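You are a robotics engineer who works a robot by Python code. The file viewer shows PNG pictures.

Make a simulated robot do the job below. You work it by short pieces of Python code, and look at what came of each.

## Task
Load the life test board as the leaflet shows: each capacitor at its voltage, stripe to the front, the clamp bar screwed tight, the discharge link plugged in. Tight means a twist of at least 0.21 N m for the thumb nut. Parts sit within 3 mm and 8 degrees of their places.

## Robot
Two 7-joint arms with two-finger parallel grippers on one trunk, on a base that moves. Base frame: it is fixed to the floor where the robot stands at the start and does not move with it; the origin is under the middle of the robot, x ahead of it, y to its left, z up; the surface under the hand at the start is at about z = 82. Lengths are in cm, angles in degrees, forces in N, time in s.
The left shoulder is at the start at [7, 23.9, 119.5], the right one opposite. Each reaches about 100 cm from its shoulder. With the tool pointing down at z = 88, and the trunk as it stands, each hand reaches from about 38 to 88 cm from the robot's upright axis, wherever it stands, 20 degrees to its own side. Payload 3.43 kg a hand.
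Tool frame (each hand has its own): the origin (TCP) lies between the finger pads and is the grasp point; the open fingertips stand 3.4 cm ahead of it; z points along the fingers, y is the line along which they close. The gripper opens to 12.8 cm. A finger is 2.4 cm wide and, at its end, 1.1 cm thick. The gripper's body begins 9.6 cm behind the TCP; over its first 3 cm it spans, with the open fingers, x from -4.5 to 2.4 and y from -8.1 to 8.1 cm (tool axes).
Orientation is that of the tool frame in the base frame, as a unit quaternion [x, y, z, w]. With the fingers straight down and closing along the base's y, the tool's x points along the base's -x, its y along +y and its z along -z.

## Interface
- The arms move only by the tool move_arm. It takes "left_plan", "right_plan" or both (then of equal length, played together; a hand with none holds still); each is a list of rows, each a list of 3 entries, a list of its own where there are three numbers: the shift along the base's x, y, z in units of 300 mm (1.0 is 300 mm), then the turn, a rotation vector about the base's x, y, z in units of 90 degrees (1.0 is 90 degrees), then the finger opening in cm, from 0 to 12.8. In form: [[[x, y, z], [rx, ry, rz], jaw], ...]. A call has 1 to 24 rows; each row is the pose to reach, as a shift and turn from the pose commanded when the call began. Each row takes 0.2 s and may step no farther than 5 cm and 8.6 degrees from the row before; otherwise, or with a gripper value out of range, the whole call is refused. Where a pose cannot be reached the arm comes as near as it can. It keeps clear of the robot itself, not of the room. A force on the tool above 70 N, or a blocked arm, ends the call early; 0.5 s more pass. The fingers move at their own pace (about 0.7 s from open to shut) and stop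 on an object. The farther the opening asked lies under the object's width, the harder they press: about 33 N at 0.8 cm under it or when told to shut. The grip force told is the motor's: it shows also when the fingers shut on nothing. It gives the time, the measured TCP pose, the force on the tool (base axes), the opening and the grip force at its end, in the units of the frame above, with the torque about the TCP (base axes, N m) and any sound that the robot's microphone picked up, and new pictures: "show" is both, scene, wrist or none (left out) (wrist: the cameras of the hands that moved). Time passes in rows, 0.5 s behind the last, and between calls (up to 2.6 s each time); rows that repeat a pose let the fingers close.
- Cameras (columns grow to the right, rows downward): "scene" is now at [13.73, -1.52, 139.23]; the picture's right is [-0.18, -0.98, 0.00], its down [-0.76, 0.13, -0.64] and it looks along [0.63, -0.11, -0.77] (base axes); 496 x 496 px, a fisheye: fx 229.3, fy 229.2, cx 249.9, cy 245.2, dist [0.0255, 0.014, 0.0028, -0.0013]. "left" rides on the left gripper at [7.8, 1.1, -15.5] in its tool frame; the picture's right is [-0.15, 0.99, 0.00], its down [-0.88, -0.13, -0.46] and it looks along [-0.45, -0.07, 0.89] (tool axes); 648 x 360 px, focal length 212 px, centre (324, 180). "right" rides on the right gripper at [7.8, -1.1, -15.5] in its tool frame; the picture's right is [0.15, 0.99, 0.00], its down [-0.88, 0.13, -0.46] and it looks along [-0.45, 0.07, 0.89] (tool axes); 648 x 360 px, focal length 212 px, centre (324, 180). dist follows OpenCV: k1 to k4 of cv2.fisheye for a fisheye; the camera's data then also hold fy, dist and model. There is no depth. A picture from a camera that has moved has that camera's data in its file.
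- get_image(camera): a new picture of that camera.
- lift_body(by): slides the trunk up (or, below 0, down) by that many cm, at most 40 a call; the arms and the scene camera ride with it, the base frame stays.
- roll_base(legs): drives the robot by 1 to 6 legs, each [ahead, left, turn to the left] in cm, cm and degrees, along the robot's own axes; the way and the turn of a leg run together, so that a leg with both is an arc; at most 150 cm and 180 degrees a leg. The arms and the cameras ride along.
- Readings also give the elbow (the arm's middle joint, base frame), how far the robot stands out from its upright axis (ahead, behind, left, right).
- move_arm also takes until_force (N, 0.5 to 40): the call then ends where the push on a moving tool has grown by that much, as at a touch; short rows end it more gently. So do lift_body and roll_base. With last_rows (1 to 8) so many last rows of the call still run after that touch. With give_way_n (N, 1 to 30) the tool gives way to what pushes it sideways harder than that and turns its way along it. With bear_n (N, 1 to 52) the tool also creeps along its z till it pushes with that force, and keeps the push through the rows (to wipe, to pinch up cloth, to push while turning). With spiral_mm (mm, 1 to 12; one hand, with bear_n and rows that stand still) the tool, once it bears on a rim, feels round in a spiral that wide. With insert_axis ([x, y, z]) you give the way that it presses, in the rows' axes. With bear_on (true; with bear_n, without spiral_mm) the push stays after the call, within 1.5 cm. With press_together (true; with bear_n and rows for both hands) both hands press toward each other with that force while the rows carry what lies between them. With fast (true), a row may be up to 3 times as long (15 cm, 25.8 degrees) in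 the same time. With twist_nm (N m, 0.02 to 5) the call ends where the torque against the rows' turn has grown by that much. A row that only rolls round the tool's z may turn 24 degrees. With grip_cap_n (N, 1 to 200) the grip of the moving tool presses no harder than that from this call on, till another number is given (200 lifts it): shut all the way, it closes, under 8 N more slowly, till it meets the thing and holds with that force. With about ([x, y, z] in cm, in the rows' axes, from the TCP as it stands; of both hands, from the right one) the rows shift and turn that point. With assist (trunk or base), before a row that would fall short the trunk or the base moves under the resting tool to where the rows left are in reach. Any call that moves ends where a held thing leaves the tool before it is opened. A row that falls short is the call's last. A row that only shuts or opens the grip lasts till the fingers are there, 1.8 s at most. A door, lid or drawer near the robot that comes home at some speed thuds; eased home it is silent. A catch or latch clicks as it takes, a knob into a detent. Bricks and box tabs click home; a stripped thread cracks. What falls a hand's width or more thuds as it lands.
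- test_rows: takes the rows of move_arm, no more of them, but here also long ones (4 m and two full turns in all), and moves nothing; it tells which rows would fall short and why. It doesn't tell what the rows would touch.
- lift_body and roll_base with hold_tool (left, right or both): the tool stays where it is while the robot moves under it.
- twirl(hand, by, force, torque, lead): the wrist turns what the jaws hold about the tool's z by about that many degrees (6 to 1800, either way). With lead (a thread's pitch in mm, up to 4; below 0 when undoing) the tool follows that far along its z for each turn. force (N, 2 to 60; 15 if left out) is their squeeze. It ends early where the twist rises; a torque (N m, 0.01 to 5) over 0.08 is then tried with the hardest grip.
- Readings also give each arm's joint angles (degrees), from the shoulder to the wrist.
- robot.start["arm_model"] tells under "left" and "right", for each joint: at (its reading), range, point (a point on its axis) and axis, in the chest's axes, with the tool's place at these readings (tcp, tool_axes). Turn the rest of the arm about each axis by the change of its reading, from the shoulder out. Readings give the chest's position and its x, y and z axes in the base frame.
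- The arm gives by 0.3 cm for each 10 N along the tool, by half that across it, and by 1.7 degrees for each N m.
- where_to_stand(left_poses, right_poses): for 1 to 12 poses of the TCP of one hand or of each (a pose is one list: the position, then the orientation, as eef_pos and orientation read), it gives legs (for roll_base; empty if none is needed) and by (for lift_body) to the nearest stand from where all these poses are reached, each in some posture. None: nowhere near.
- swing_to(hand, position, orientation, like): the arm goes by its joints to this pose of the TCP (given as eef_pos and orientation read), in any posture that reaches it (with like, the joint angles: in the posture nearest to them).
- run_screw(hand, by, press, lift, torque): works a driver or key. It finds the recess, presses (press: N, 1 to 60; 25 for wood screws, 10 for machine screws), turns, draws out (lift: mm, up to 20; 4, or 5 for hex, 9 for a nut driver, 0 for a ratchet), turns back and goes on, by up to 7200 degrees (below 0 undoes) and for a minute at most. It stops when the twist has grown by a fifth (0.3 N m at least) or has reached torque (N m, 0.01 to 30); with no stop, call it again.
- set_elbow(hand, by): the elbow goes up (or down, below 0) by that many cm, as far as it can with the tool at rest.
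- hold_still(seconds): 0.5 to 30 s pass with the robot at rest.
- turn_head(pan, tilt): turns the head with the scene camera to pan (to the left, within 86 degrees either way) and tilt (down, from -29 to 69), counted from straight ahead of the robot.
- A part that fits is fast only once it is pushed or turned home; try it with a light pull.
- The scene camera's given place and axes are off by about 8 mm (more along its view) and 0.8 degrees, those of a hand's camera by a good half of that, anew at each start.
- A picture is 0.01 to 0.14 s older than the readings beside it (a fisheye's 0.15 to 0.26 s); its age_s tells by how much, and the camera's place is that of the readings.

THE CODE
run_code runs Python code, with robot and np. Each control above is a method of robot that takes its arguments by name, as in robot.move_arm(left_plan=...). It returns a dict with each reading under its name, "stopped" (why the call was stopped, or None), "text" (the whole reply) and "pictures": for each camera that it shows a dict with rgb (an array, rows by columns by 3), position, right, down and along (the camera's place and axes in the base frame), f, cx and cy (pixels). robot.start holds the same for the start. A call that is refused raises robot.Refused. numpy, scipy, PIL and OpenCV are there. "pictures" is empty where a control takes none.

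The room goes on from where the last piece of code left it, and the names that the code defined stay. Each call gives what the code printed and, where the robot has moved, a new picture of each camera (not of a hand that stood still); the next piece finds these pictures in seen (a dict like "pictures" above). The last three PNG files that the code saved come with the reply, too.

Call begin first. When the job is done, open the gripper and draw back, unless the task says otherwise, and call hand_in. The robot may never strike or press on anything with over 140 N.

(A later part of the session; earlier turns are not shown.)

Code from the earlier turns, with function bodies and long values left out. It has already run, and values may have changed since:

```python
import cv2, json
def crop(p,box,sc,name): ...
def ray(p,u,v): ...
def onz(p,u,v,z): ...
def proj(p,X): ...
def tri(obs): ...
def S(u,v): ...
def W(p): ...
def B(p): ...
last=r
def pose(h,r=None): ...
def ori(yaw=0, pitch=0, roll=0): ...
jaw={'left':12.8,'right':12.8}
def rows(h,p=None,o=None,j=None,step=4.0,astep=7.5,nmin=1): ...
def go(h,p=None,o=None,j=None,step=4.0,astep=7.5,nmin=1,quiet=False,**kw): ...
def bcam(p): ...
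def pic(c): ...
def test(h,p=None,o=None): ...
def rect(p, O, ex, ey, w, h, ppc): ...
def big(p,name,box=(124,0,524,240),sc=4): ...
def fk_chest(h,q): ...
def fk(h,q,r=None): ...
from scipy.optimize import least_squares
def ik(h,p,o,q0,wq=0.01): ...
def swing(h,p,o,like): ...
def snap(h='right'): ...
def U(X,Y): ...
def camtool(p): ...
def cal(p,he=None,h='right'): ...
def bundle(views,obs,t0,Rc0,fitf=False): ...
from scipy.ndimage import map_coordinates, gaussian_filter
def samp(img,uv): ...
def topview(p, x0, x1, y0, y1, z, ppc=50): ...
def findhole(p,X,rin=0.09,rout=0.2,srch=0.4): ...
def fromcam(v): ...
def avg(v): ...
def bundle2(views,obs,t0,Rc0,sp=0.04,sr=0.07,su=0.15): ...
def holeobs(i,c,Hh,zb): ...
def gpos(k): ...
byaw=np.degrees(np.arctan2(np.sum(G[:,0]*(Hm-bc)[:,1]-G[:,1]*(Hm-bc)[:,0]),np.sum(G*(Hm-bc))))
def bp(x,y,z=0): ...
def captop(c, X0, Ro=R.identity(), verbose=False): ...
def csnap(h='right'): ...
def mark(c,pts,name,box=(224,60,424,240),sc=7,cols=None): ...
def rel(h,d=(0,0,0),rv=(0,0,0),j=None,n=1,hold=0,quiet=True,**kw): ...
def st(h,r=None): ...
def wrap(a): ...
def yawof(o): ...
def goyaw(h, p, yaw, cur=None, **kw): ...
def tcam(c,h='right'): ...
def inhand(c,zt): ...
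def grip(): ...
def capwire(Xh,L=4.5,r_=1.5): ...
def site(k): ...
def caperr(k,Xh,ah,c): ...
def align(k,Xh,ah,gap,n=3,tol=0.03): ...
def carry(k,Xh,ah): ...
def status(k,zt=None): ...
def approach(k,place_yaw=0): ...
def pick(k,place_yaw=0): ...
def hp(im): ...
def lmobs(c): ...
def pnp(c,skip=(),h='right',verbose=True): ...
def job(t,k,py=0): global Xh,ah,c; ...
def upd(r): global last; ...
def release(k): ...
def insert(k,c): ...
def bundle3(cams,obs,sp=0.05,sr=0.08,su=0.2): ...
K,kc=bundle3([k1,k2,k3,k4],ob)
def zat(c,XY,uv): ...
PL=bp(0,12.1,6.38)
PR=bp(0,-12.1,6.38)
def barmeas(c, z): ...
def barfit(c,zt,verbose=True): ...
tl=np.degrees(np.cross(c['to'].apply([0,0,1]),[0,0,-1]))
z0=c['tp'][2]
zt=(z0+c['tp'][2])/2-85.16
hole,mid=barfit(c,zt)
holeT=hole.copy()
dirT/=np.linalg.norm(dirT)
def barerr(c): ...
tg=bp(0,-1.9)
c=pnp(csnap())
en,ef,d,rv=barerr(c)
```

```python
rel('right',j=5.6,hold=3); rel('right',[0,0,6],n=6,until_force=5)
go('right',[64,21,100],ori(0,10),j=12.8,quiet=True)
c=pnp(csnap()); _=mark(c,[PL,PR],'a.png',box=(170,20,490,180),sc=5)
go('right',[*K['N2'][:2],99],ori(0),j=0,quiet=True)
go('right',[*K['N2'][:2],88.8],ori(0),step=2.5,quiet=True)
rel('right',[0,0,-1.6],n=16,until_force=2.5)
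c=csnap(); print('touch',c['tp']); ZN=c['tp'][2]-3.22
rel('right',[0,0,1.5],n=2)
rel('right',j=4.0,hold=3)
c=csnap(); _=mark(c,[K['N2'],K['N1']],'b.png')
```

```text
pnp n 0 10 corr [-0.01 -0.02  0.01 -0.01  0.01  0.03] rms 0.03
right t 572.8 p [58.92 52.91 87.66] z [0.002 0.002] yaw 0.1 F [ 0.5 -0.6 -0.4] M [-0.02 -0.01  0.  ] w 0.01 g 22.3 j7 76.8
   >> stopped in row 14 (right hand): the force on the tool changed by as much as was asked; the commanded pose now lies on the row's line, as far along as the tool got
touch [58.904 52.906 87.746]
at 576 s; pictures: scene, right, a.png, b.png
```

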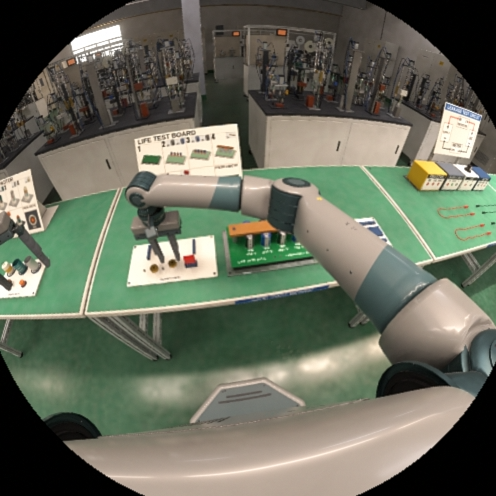

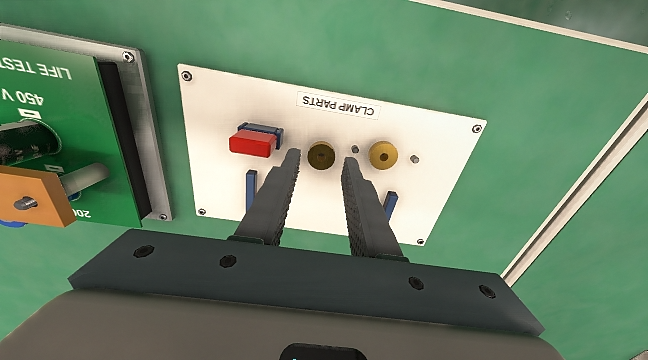

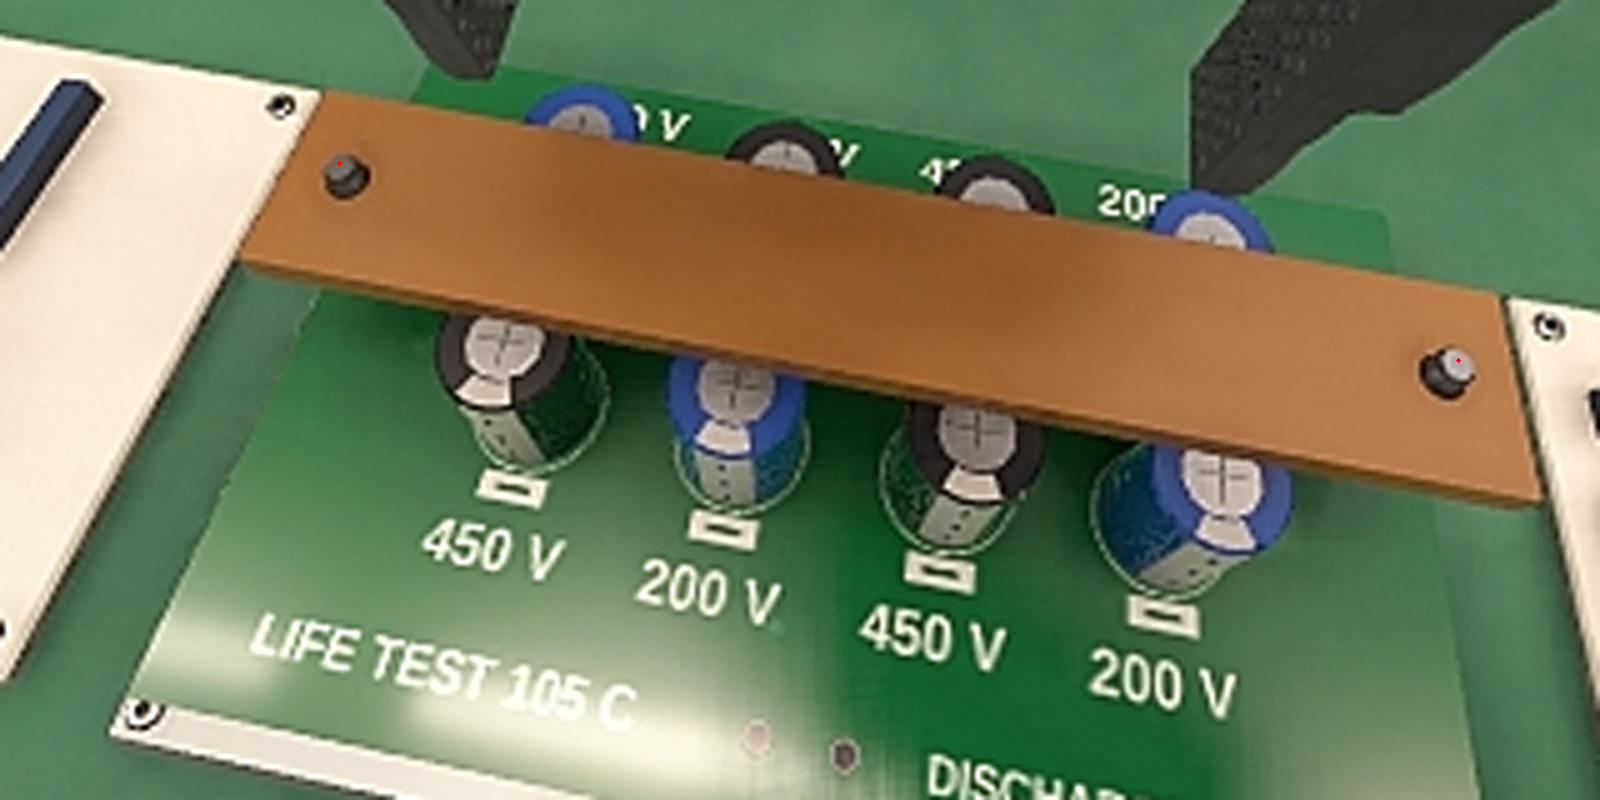

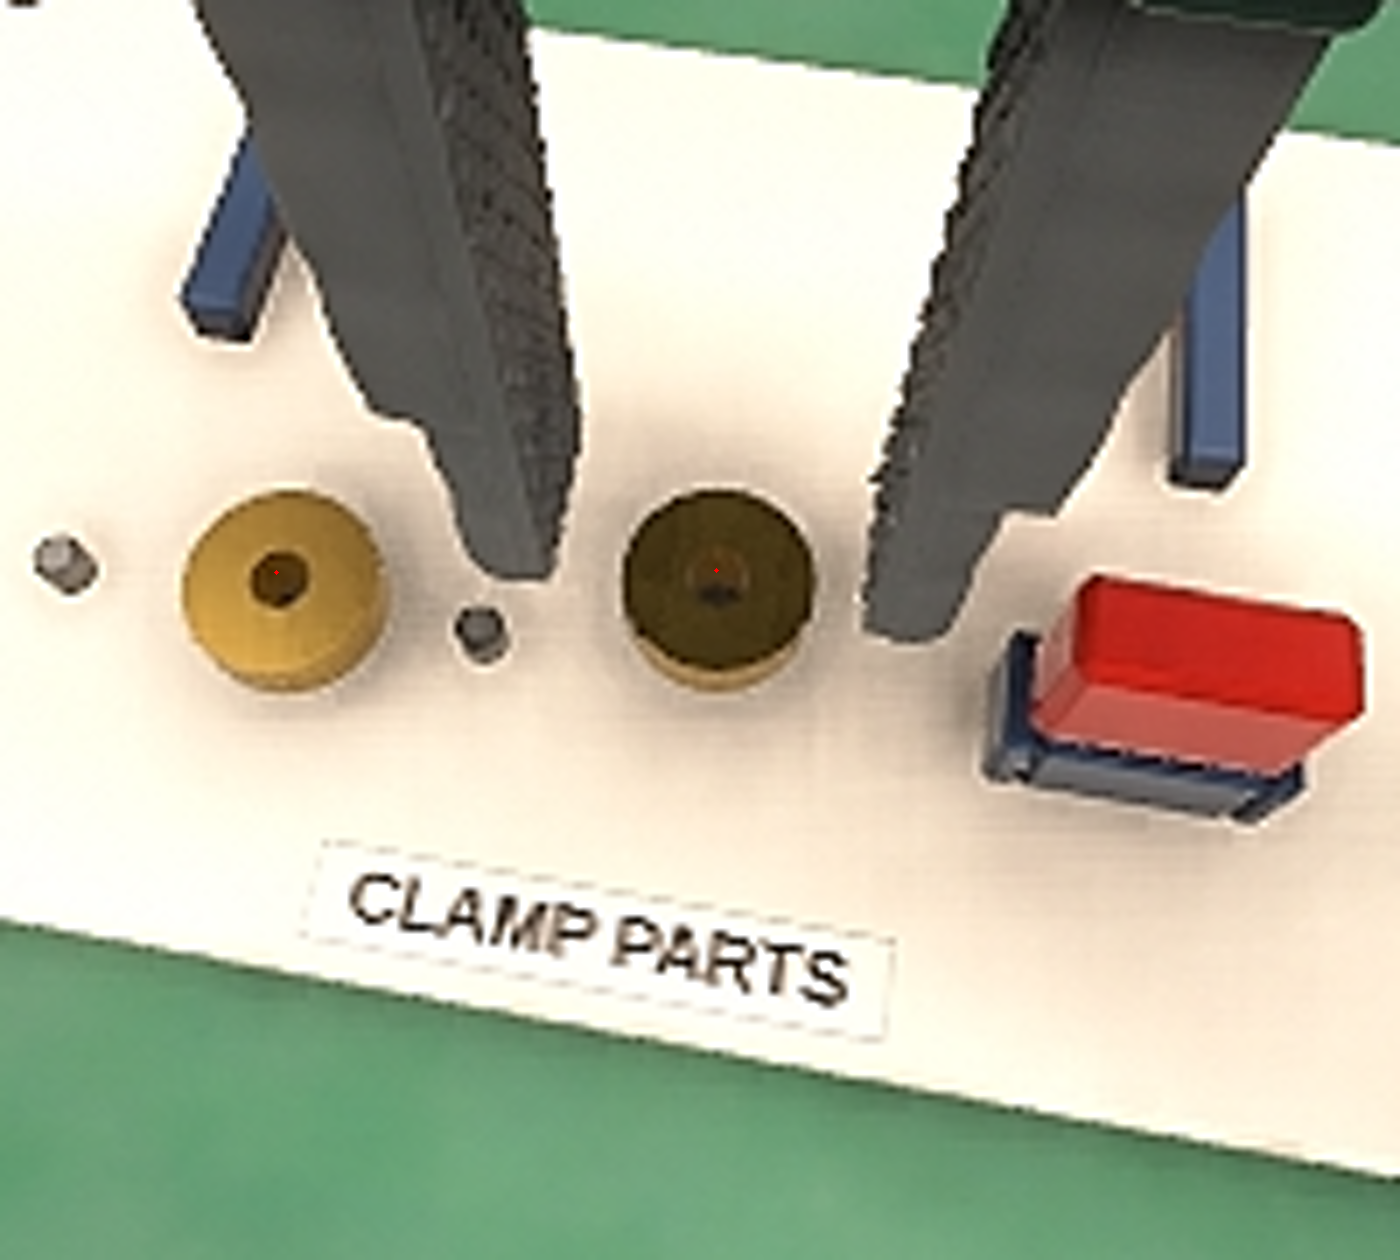

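```python
def nutfit(c,z,X0=(0,0),r0=1.4,mask=None,verbose=True):
    t=tcam(c); rgb=t['rgb'].astype(float); X=np.array([X0[0],X0[1],z],float); th=np.radians(np.arange(0,360,4.)); rr=np.arange(r0-0.35,r0+0.3,0.01)
    ok=np.ones(len(th),bool) if mask is None else mask(np.degrees(th))
    for it in range(4):
        P=np.stack([np.outer(np.cos(th),rr),np.outer(np.sin(th),rr),np.zeros((len(th),len(rr)))],-1).reshape(-1,3)
        uv=proj(t,X+P); I=np.stack([samp(rgb[...,k],uv).reshape(len(th),-1) for k in range(3)],-1)
        g=np.linalg.norm(np.gradient(gaussian_filter(I,(0.7,3,0)),axis=1),axis=2); re=rr[g.argmax(1)]
        s_=least_squares(lambda x:(x[0]*np.cos(th)+x[1]*np.sin(th)+x[2]-re)[ok],[0,0,r0],loss='cauchy',f_scale=0.02); X[:2]+=s_.x[:2]
    if verbose: print('nut',X,'r %.3f q %.3f'%(s_.x[2],np.median(np.abs(s_.fun))))
    return X,s_.x[2]
def ring(X,r_,n=36): return [X+[r_*np.cos(t),r_*np.sin(t),0] for t in np.arange(n)*2*np.pi/n]
ZN=84.5
def nutapproach(k):
    p=pose('right')[0]
    go('right',[p[0],p[1],max(p[2],93)],quiet=True)
    go('right',[*K[k][:2],93],ori(90),j=4.0,quiet=True)
    go('right',[*K[k][:2],88.6],ori(90),step=1.5,quiet=True)
    c=csnap(); X,r_=nutfit(c,c['tp'][2]-ZN); d=c['to'].apply(X-[0,0.055,0]); tl=np.degrees(np.cross(c['to'].apply([0,0,1]),[0,0,-1]))
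    rel('right',[d[0],d[1],ZN+3.22-0.9-c['tp'][2]],tl,n=8,until_force=3)
    for it in range(4):
        c=csnap(); X,r_=nutfit(c,c['tp'][2]-ZN); d=c['to'].apply(X*[1,1,0]-[0,0.055,0]); tl=np.degrees(np.cross(c['to'].apply([0,0,1]),[0,0,-1])); print('tilt',tl[:2])
        dz=ZN+3.22-0.9-c['tp'][2]
        if abs(X[0])<0.04 and abs(X[1]-0.055)<0.07 and np.linalg.norm(tl)<0.45 and abs(dz)<0.12: break
        if it<3: rel('right',[d[0],d[1],dz*0.7],tl if np.linalg.norm(tl)>0.35 else (0,0,0),n=2,about=[0,0,-2.8])
    st('right'); return c,X,r_
c,X,rn=nutapproach('N2')
_=mark(tcam(c),ring(X,rn),'a.png',box=(274,120,374,210),sc=10)
```

```text
nut [-0.01  -0.026  4.145] r 1.396 q 0.006
nut [0.023 0.092 2.457] r 1.404 q 0.006
tilt [-0.028  0.016]
nut [0.11  0.075 2.196] r 1.385 q 0.005
tilt [-0.091  0.056]
nut [-0.102  0.03   2.442] r 1.403 q 0.007
tilt [-0.099 -0.01 ]
nut [-0.029  0.108  2.35 ] r 1.405 q 0.006
tilt [-0.073  0.018]
right t 587.7 p [58.9  52.83 86.83] z [0.001 0.002] yaw 90.1 F [0.1 0.  1. ] M [0.01 0.   0.03] w 3.98 g 0.0 j7 -12.6
at 588 s; pictures: scene, right, a.png
```

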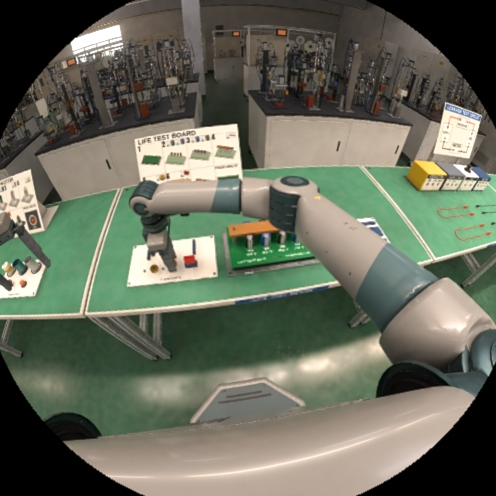

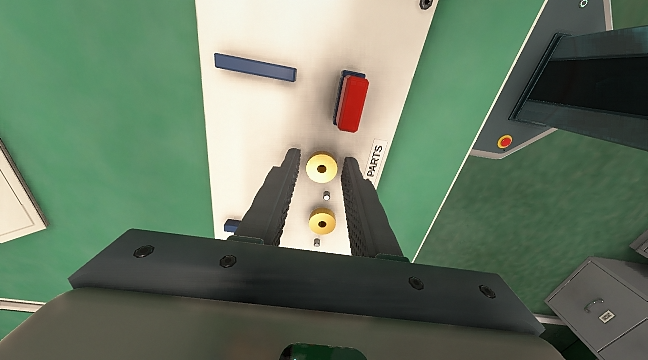

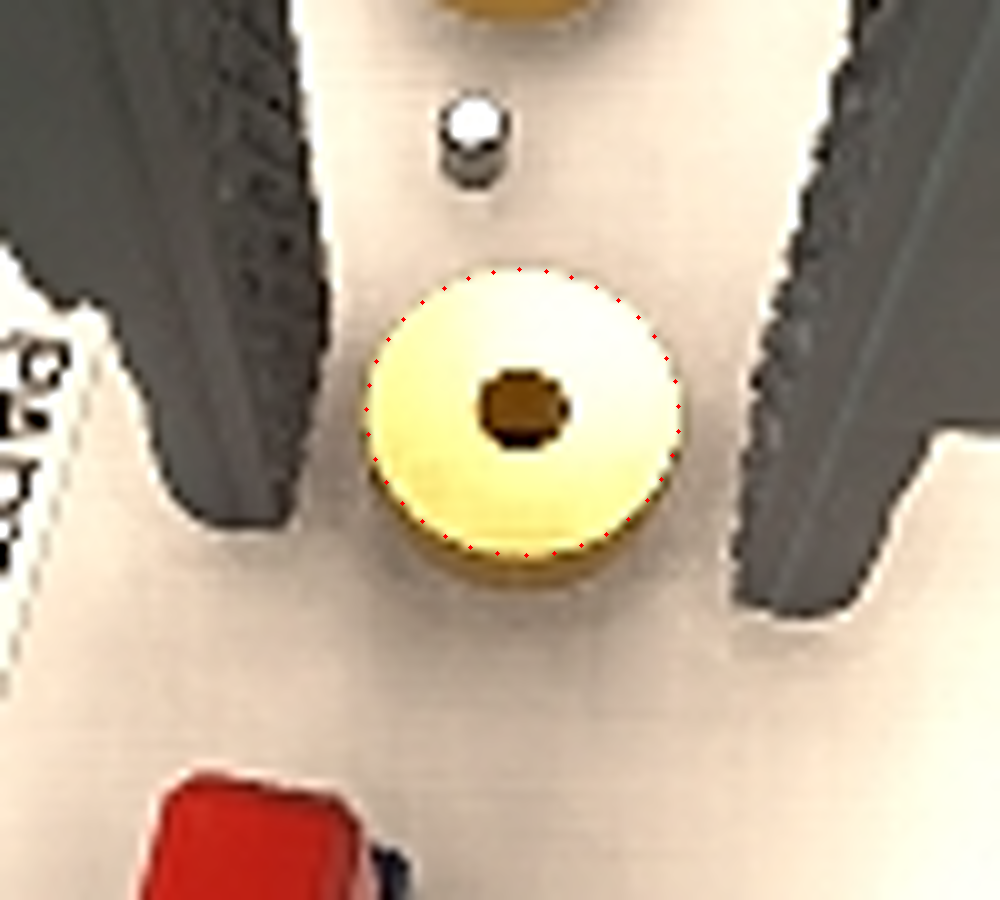

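```python
zn=c['tp'][2]-ZN; zn=(zn+( (zn+15.07)*1.40/rn-15.07))/2; print(zn)
rel('right',j=3.2,hold=1); rel('right',j=0,hold=5,grip_cap_n=6); rel('right',j=0,hold=3,grip_cap_n=200,quiet=False)
msk=lambda a:(np.abs(wrap(a))<60)|(np.abs(wrap(a))>120)
c=csnap(); nutfit(c,zn,mask=msk)
rel('right',[0,0,1.5],n=6,until_force=6,quiet=False)
rel('right',[0,0,4],n=4)
c=csnap(); XN,rn=nutfit(c,zn,mask=msk)
_=mark(tcam(c),ring(XN,rn),'a.png',box=(274,100,374,210),sc=9)
```

```text
2.3217520057892713
right t 591.6 p [58.91 52.87 86.74] z [0.003 0.001] yaw 90.1 F [-0.6  0.6  0.3] M [0.01 0.02 0.03] w 2.69 g 30.8 j7 -12.3
nut [0.004 0.055 2.322] r 1.406 q 0.006
right t 593.8 p [58.96 52.89 88.24] z [0.006 0.001] yaw 90.1 F [ 0.2 -0.5 -0.3] M [-0.01  0.    0.02] w 2.69 g 30.9 j7 -11.8
nut [0.001 0.052 2.322] r 1.407 q 0.013
at 596 s; pictures: scene, right, a.png
```

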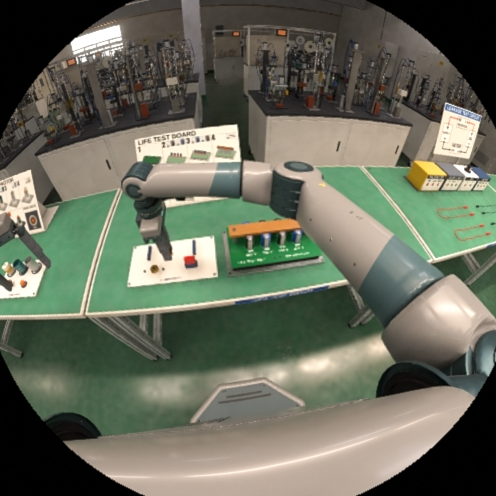

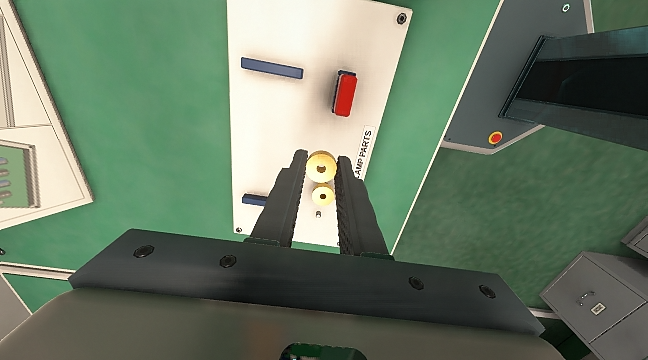

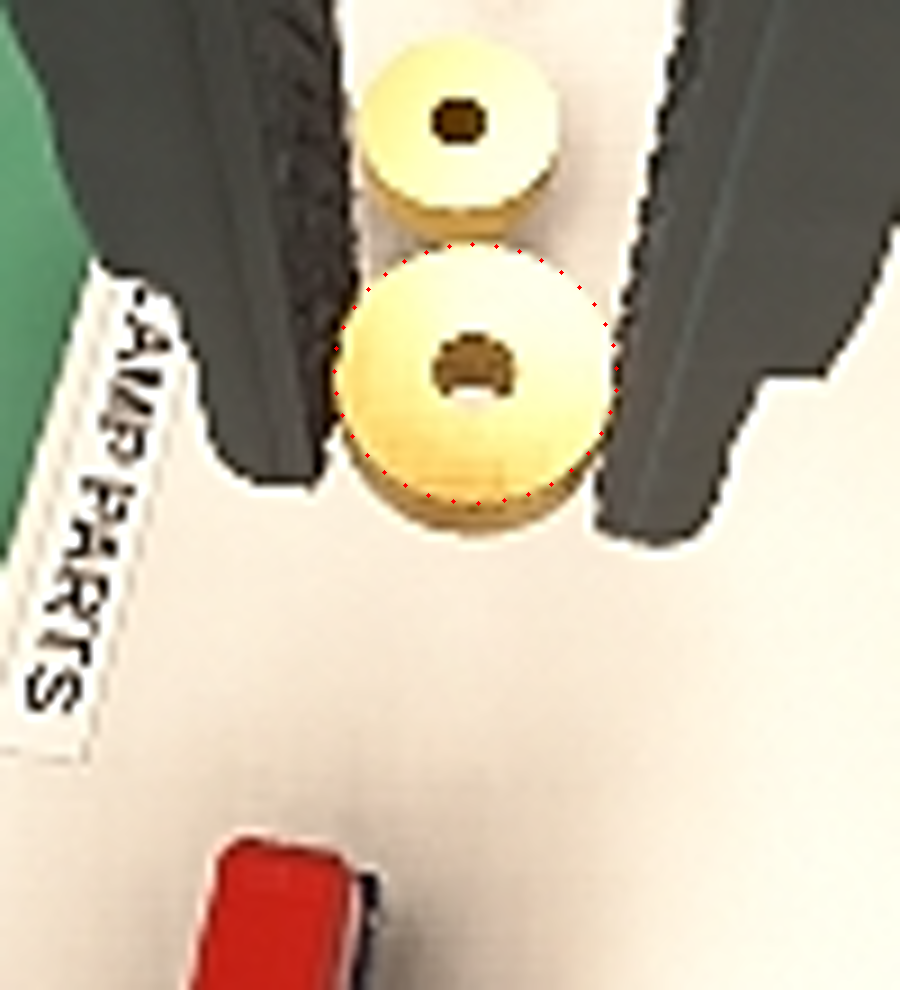

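```python
HN=1.5
def nuterr(c,Pp,X=None):
    X=XN if X is None else X
    b=c['tp']+c['to'].apply(X+[0,0,HN]); tl=np.degrees(np.cross(c['to'].apply([0,0,1]),[0,0,-1])); d=Pp-b
    print('err',d,'tilt',tl[:2],'top z %.2f'%(b[2]+HN)); return d,tl
def nutplace(Pp,yaw):
    p=pose('right')[0]; go('right',[p[0],p[1],100],quiet=True)
    go('right',[*Pp[:2],100],ori(yaw),quiet=True); go('right',[*Pp[:2],96.7],ori(yaw),step=1,until_force=3,quiet=True)
    for it in range(6):
        c=pnp(csnap()); d,tl=nuterr(c,Pp); d[2]+=0.3
        if np.hypot(*d[:2])<0.04 and abs(d[2])<0.15 and np.linalg.norm(tl)<0.4: break
        if it<5: rel('right',d,tl if np.linalg.norm(tl)>0.3 else (0,0,0),n=3,about=[0,0,-3.8])
    rel('right',[d[0],d[1],-1.2],n=16,until_force=3,quiet=False)
    c=pnp(csnap()); X,r_=nutfit(c,zn,mask=msk); d,tl=nuterr(c,Pp,X); return c
c=nutplace(PL,90)
_=mark(c,[],'a.png')
```

```text
pnp n 0 7 corr [-0.11 -0.07  0.04 -0.03  0.05  0.03] rms 0.03
err [-0.014  0.029 -0.751] tilt [ 0.371 -0.238] top z 94.35
pnp n 0 7 corr [ 0.02  0.05  0.    0.02 -0.01  0.02] rms 0.02
err [ 0.024 -0.009 -0.287] tilt [-0.076  0.323] top z 93.89
right t 605.3 p [63.   31.96 95.6 ] z [0.004 0.002] yaw 89.5 F [ 0.6  0.2 -0.8] M [0.02 0.05 0.01] w 2.69 g 30.8 j7 -19.9
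   >> stopped in row 12 (right hand): the force on the tool changed by as much as was asked; the commanded pose now lies on the row's line, as far along as the tool got
pnp n 0 7 corr [-0.04 -0.04 -0.01 -0.01  0.02  0.03] rms 0.02
nut [0.008 0.053 2.322] r 1.403 q 0.008
err [-0.01  -0.048  0.279] tilt [-0.044  0.142] top z 93.32
at 606 s; pictures: scene, right, a.png
```

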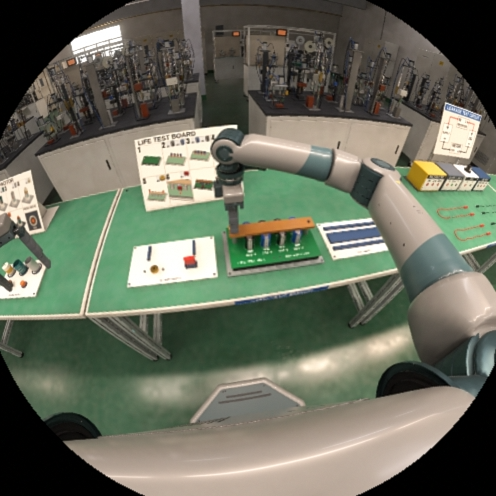

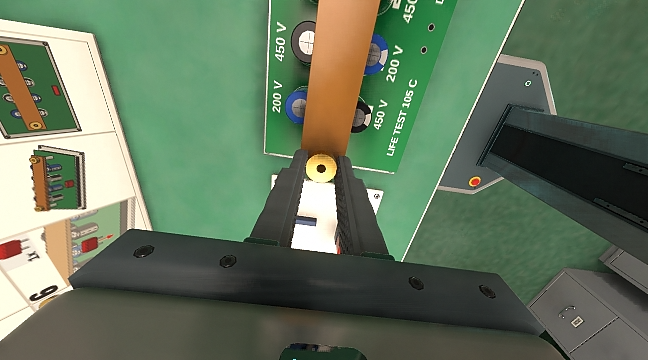

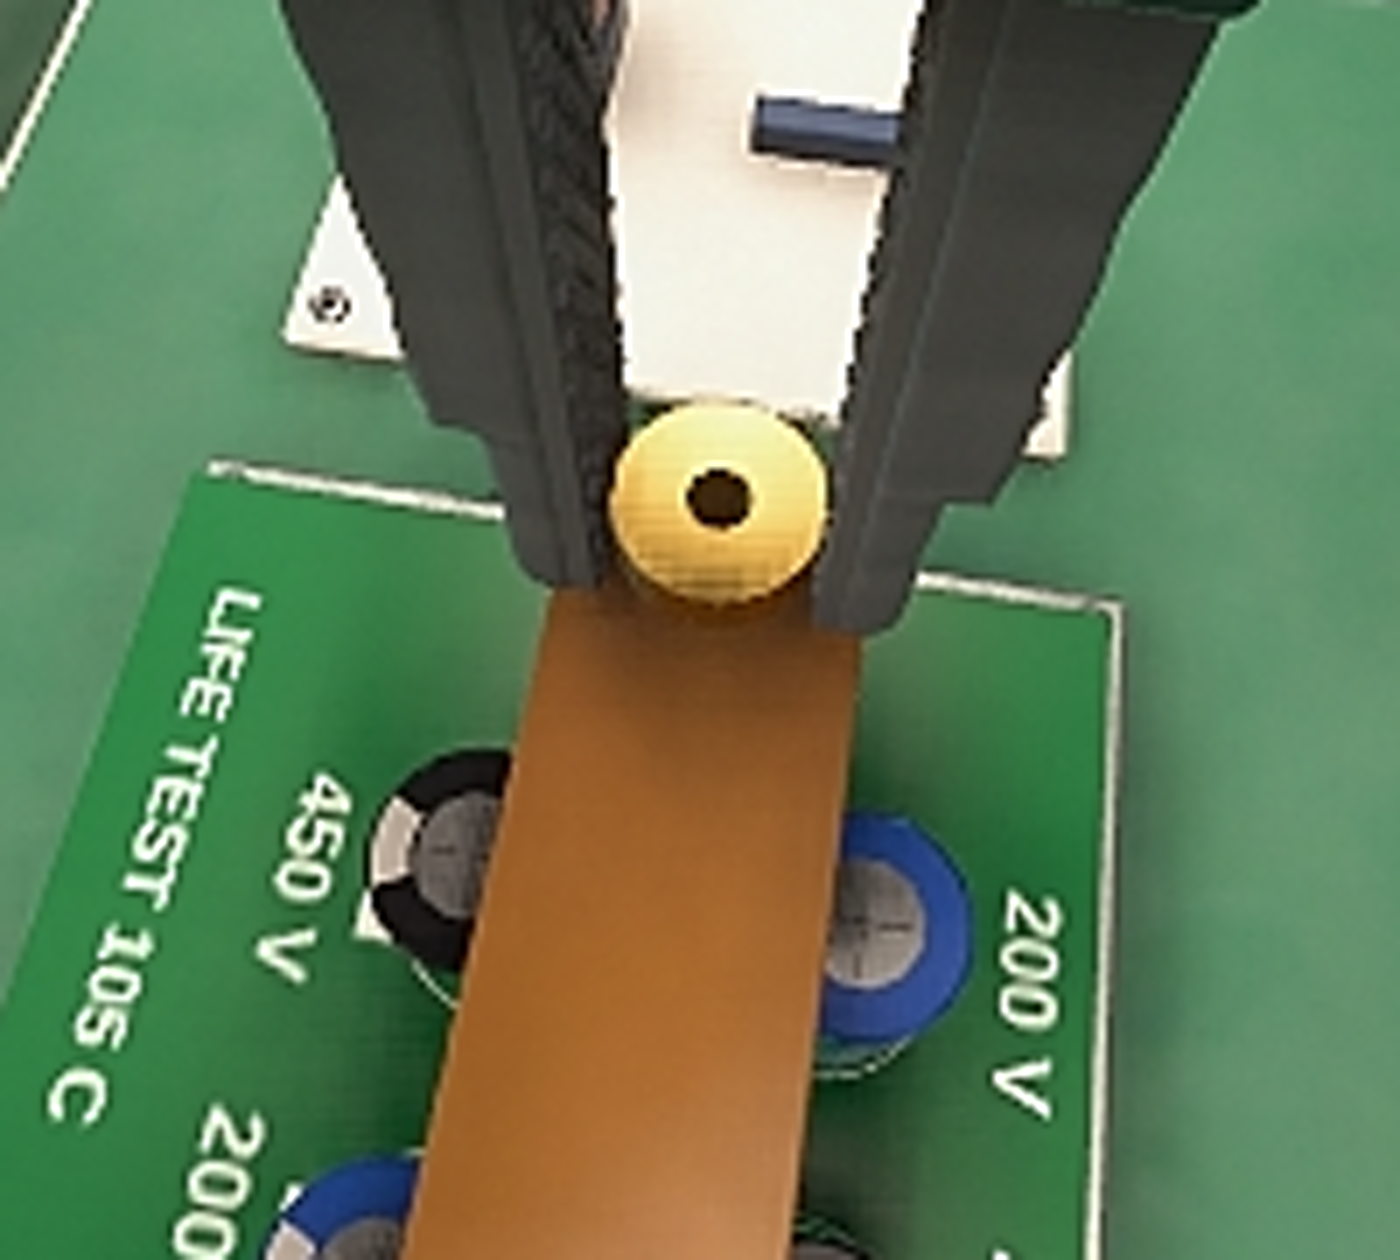

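```python
def turn(deg,bear=None,tw=None,dz=0,**kw):
    # deg>0: clockwise seen from above
    n=int(np.ceil(abs(deg)/8)); assert n<=24
    rw=[[[0,0,dz*k/n/30],[0,0,-deg*k/n/90],jaw['right']] for k in range(1,n+1)]
    if bear: kw['bear_n']=bear
    if tw: kw['twist_nm']=tw
    r=upd(robot.move_arm(right_plan=rw,**kw)); st('right'); return r
def nutstat(Pp):
    c=pnp(csnap(),verbose=False); X,r_=nutfit(c,zn,mask=msk); nuterr(c,Pp,X); return c
turn(-96,bear=3,tw=0.15); c=nutstat(PL)
turn(140,bear=4,tw=0.12); c=nutstat(PL)
if not last['stopped']:
    turn(130,bear=4,tw=0.12); c=nutstat(PL)
_=mark(c,[],'a.png')
```

```text
right t 606.8 p [63.07 31.75 95.6 ] z [0.003 0.001] yaw 95.1 F [ 0.3 -0.2  0.3] M [ 0.03 -0.01  0.01] w 2.65 g 29.7 j7 -25.6
   >> stopped in row 3 (right hand): the torque grew by the amount asked; the commanded pose is now the measured one
nut [-0.09   0.051  2.322] r 1.405 q 0.006
err [-0.009 -0.05   0.303] tilt [-0.055  0.112] top z 93.30
right t 611.5 p [62.92 31.99 95.54] z [-0.002  0.002] yaw -45.2 F [-1.5  3.9  1.3] M [0.05 0.02 0.07] w 2.65 g 30.2 j7 112.5
nut [-0.079  0.058  2.322] r 1.393 q 0.007
err [ 0.02  -0.078  0.349] tilt [-0.117 -0.169] top z 93.25
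right t 614.4 p [63.17 32.   95.41] z [-0.005  0.007] yaw -110.1 F [-1.4  3.4  4.2] M [0.05 0.01 0.03] w 2.65 g 30.5 j7 174.1
   >> right hand out of reach, approached as far as the arm can: row 9 (row 9: joint 6, 7 at its end (1 is at the shoulder); short by 0.0 cm and 3.0 degrees)
nut [-0.075  0.071  2.322] r 1.389 q 0.010
err [-0.016 -0.067  0.39 ] tilt [-0.301 -0.248] top z 93.21
at 615 s; pictures: scene, right, a.png
```

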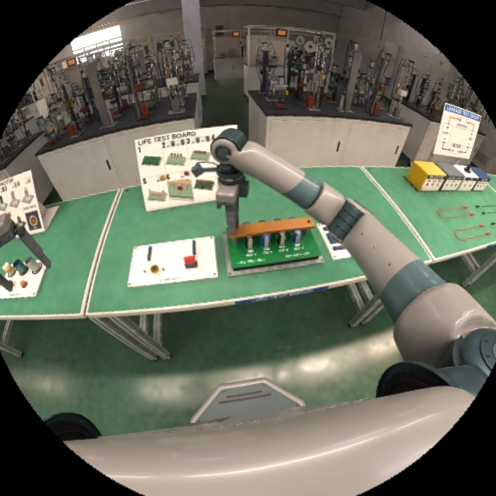

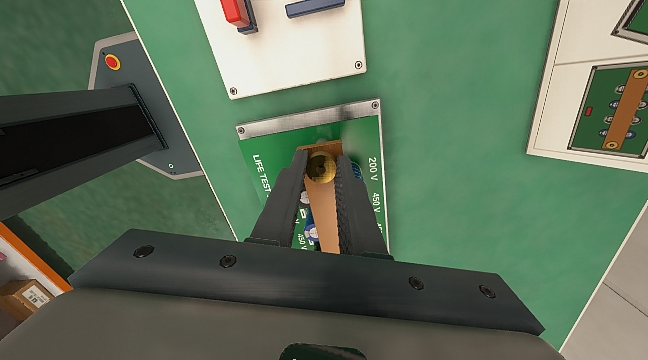

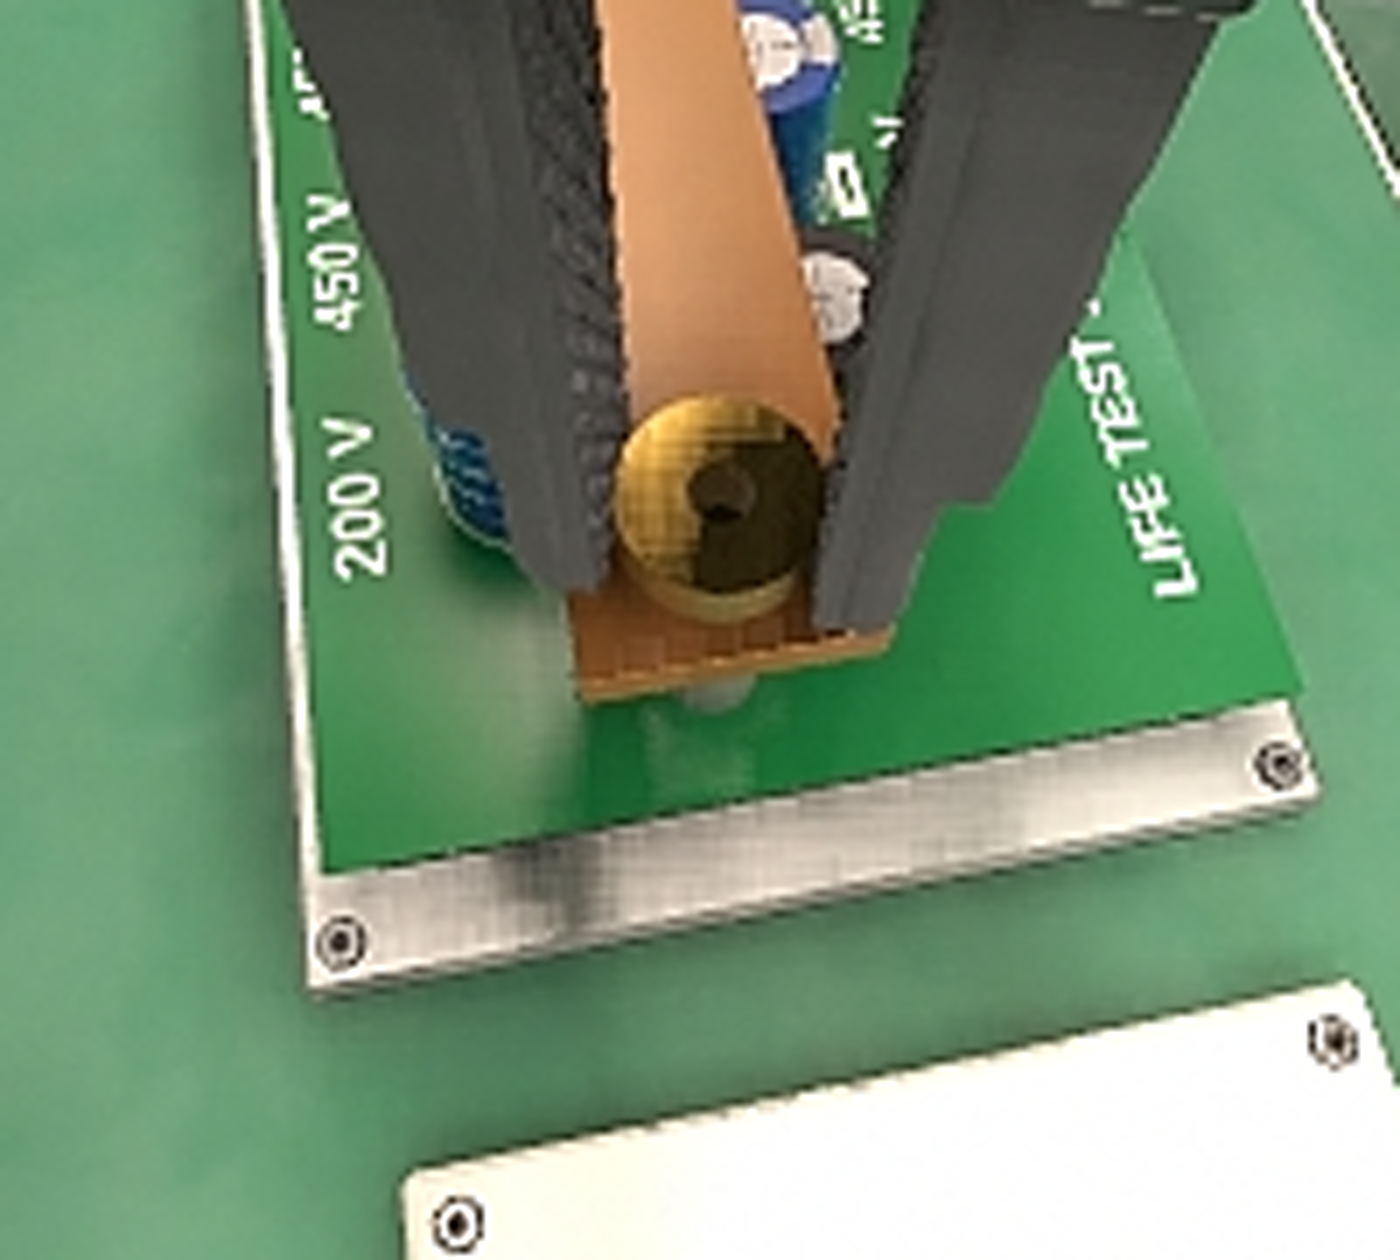

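```python
rel('right',j=3.8,hold=3)
turn(-100); turn(-90)
print(last['right_joint angles'],last['right_elbow'])
def recenter(Pp,ztop):
    for it in range(4):
        c=pnp(csnap(),verbose=False); X,r_=nutfit(c,c['tp'][2]-ztop); Xw=c['tp']+c['to'].apply(X)
        d=c['to'].apply(X*[1,1,0]-[0,0.055,0]); tl=np.degrees(np.cross(c['to'].apply([0,0,1]),[0,0,-1])); dz=ztop+2.3-c['tp'][2]
        print('nut at',Xw-Pp,'tilt',tl[:2],'dz %.2f'%dz)
        if np.hypot(*d[:2])<0.05 and np.linalg.norm(tl)<0.45 and abs(dz)<0.12: break
        if it<3: rel('right',[d[0],d[1],dz],tl if np.linalg.norm(tl)>0.35 else (0,0,0),n=2,about=[0,0,-2.8])
    return c,X,r_
c,X,rn=recenter(PL,93.21); st('right')
_=mark(tcam(c),ring(X,rn),'a.png',box=(274,100,374,210),sc=9)
```

```text
right t 620.1 p [63.14 31.77 95.31] z [ 0.003 -0.006] yaw -10.7 F [ 0.4  0.7 -0.3] M [ 0.01 -0.    0.01] w 3.79 g 0.0 j7 79.6
right t 623.5 p [63.04 31.96 95.31] z [0.007 0.002] yaw 79.5 F [ 0.3  0.1 -0.4] M [ 0.01 -0.03  0.  ] w 3.79 g 0.1 j7 -9.6
[81.3, 20.3, -81.7, 91.2, 81.4, -95.0, -9.6] [44.15, -18.56, 116.67]
nut [-0.09   0.032  2.166] r 1.404 q 0.007
nut at [-0.004  0.072  1.11 ] tilt [0.034 0.19 ] dz 0.13
nut [0.022 0.132 2.281] r 1.404 q 0.014
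nut at [-0.009  0.063  1.11 ] tilt [-0.023  0.207] dz 0.02
nut [-0.032  0.021  2.342] r 1.404 q 0.006
nut at [-0.002  0.067  1.11 ] tilt [0.045 0.18 ] dz -0.04
right t 626.4 p [63.02 31.9  95.53] z [0.003 0.   ] yaw 79.5 F [-1.1  0.6 -0.3] M [-0.01 -0.   -0.03] w 3.79 g 0.1 j7 -9.6
at 626 s; pictures: scene, right, a.png
```

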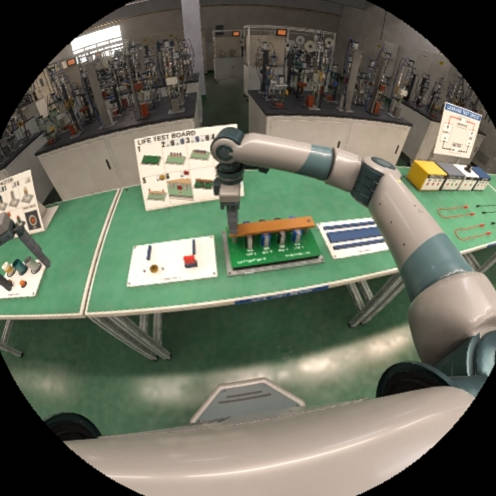

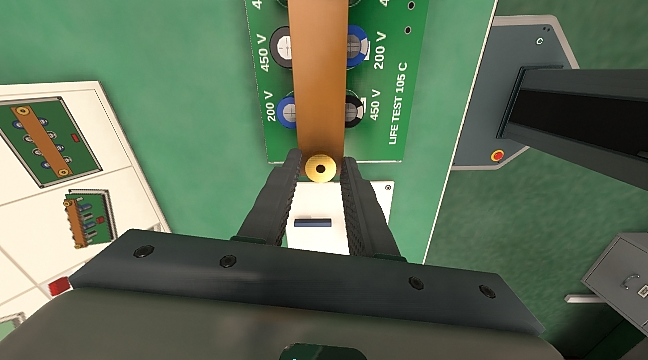

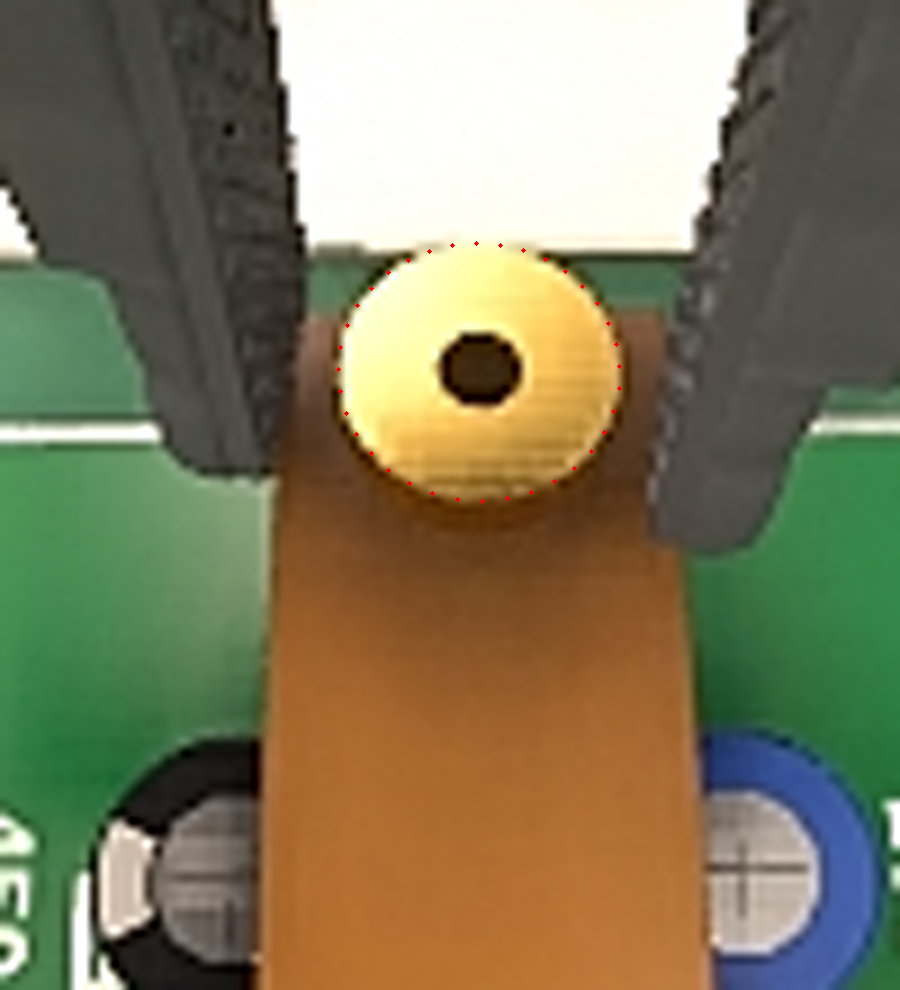

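```python
r=upd(robot.twirl(hand='right',by=1440,force=15,torque=0.3,lead=1.25)); st('right')
jaw['right']=r['right_width']
c=pnp(csnap()); X,rn=nutfit(c,2.32); print(c['tp'])
_=mark(tcam(c),ring(X,rn),'a.png',box=(274,100,374,210),sc=9)
```

```text
right t 685.3 p [63.15 31.92 95.1 ] z [-0.007 -0.01 ] yaw -80.2 F [-0.4  0.4 -0.3] M [0.01 0.   0.01] w 4.17 g 0.2 j7 143.2
   >> fingers rolled: 1060.0
   >> strokes: 7
pnp n 0 6 corr [-0.07 -0.07  0.11 -0.04  0.03  0.01] rms 0.03
nut [0.086 0.062 2.32 ] r 1.381 q 0.010
[63.018 31.887 95.227]
at 686 s; pictures: scene, right, a.png
```

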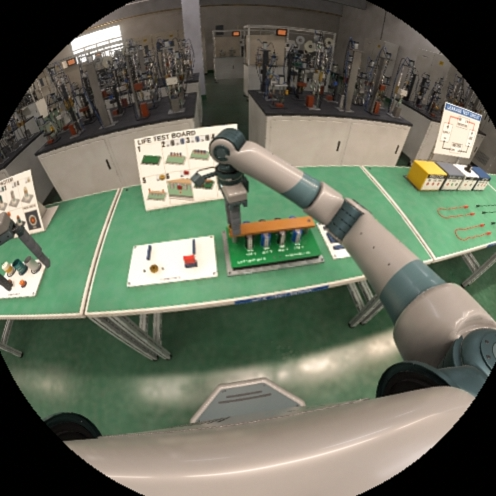

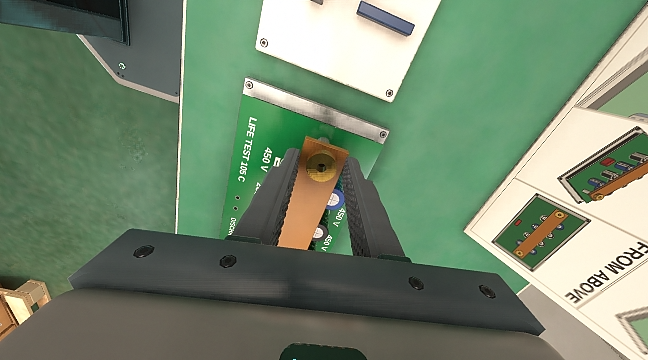

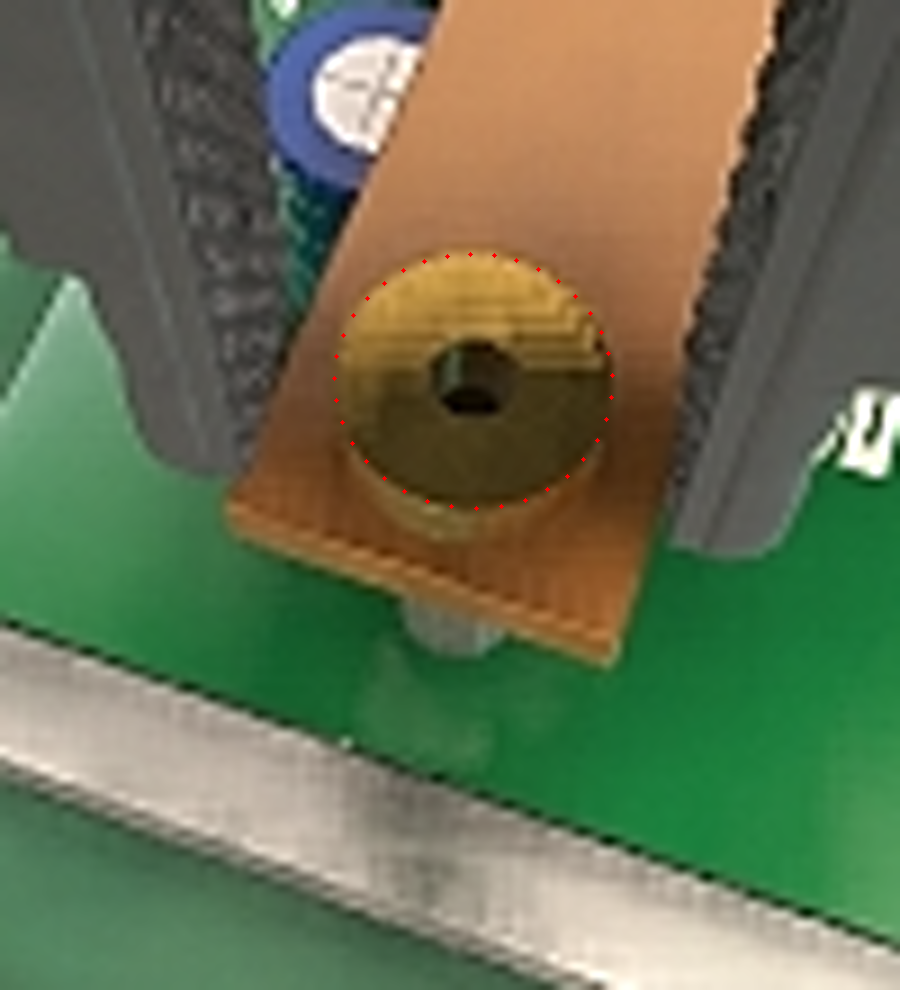

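```python
print(r['text']); print(r['stopped'])
```

```text
time_s: 685.3
left_eef_pos: [77.17, 61.96, 107.97]
left_orientation: [-0.006, 1.0, 0.0, -0.001]
left_ft_force: [0.8, -0.3, -0.5]
left_mean force: [0.16, -0.17, -0.07]
left_moment: [0.02, 0.02, 0.02]
left_width: 12.79
left_gripper_force: 0.0
left_joint angles: [88.6, 82.8, -72.4, 115.2, 96.8, -104.6, 58.3]
left_elbow: [56.46, 87.87, 122.92]
right_eef_pos: [70.69, 3.11, 95.1]
right_orientation: [0.791, 0.612, -0.006, -0.001]
right_ft_force: [-0.2, 0.5, -0.3]
right_mean force: [-0.19, 0.58, -0.12]
right_moment: [0.01, 0.0, 0.01]
right_width: 4.17
right_gripper_force: 0.2
right_joint angles: [65.2, 13.8, -56.2, 90.1, 63.3, -115.5, 143.2]
right_elbow: [44.32, -13.94, 106.39]
trunk travel left (down, up): [-70.3, 23.7]
robot x, y, heading: [15.08, 33.34, -24.3]
stands out: [70.0, 29.9, 73.7, 39.4]
chest position: [15.66, 33.8, 122.12]
chest axes: [[0.9113, -0.4118, -0.0037], [0.4118, 0.9113, -0.0018], [0.0041, 0.0001, 1.0]]
head pan, tilt: [-10.1, 50.1]
fingers rolled: 1060.0
strokes: 7
None
at 686 s; pictures: none, as the robot has not moved
```

```python
turn(-160)
c,X,rn=recenter(PL,92.84)
r=upd(robot.twirl(hand='right',by=900,force=15,torque=0.3,lead=1.25)); st('right'); print(r['stopped'])
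jaw['right']=r['right_width']
c=pnp(csnap()); X,rn=nutfit(c,2.32); print(c['tp'])
```

```text
right t 690.4 p [63.24 31.9  95.33] z [ 0.002 -0.001] yaw 79.5 F [-0.9  0.1 -0.4] M [ 0.04  0.04 -0.01] w 4.17 g 0.0 j7 -10.3
nut [-0.056  0.192  2.395] r 1.401 q 0.009
nut at [0.001 0.067 0.74 ] tilt [0.012 0.082] dz -0.10
nut [0.056 0.063 2.288] r 1.400 q 0.010
nut at [-0.007  0.076  0.74 ] tilt [0.059 0.089] dz 0.01
nut [-0.022 -0.059  2.288] r 1.400 q 0.010
nut at [-0.01  0.06  0.74] tilt [-0.001  0.134] dz 0.01
nut [-0.027  0.103  2.298] r 1.400 q 0.010
nut at [-0.003  0.069  0.74 ] tilt [0.005 0.091] dz 0.00
right t 719.7 p [63.17 32.04 95.16] z [ 0.001 -0.002] yaw 43.2 F [0.  0.2 0.3] M [ 0.02 -0.05  0.  ] w 4.25 g 0.1 j7 24.8
   >> fingers rolled: 209.0
   >> strokes: 4
   >> stopped: the twist at the wrist rose to the torque asked for
the twist at the wrist rose to the torque asked for
pnp n 0 5 corr [-0.03 -0.07  0.   -0.01  0.02 -0.12] rms 0.03
nut [0.036 0.035 2.32 ] r 1.384 q 0.014
[63.08  31.912 95.115]
at 720 s; pictures: scene, right
```

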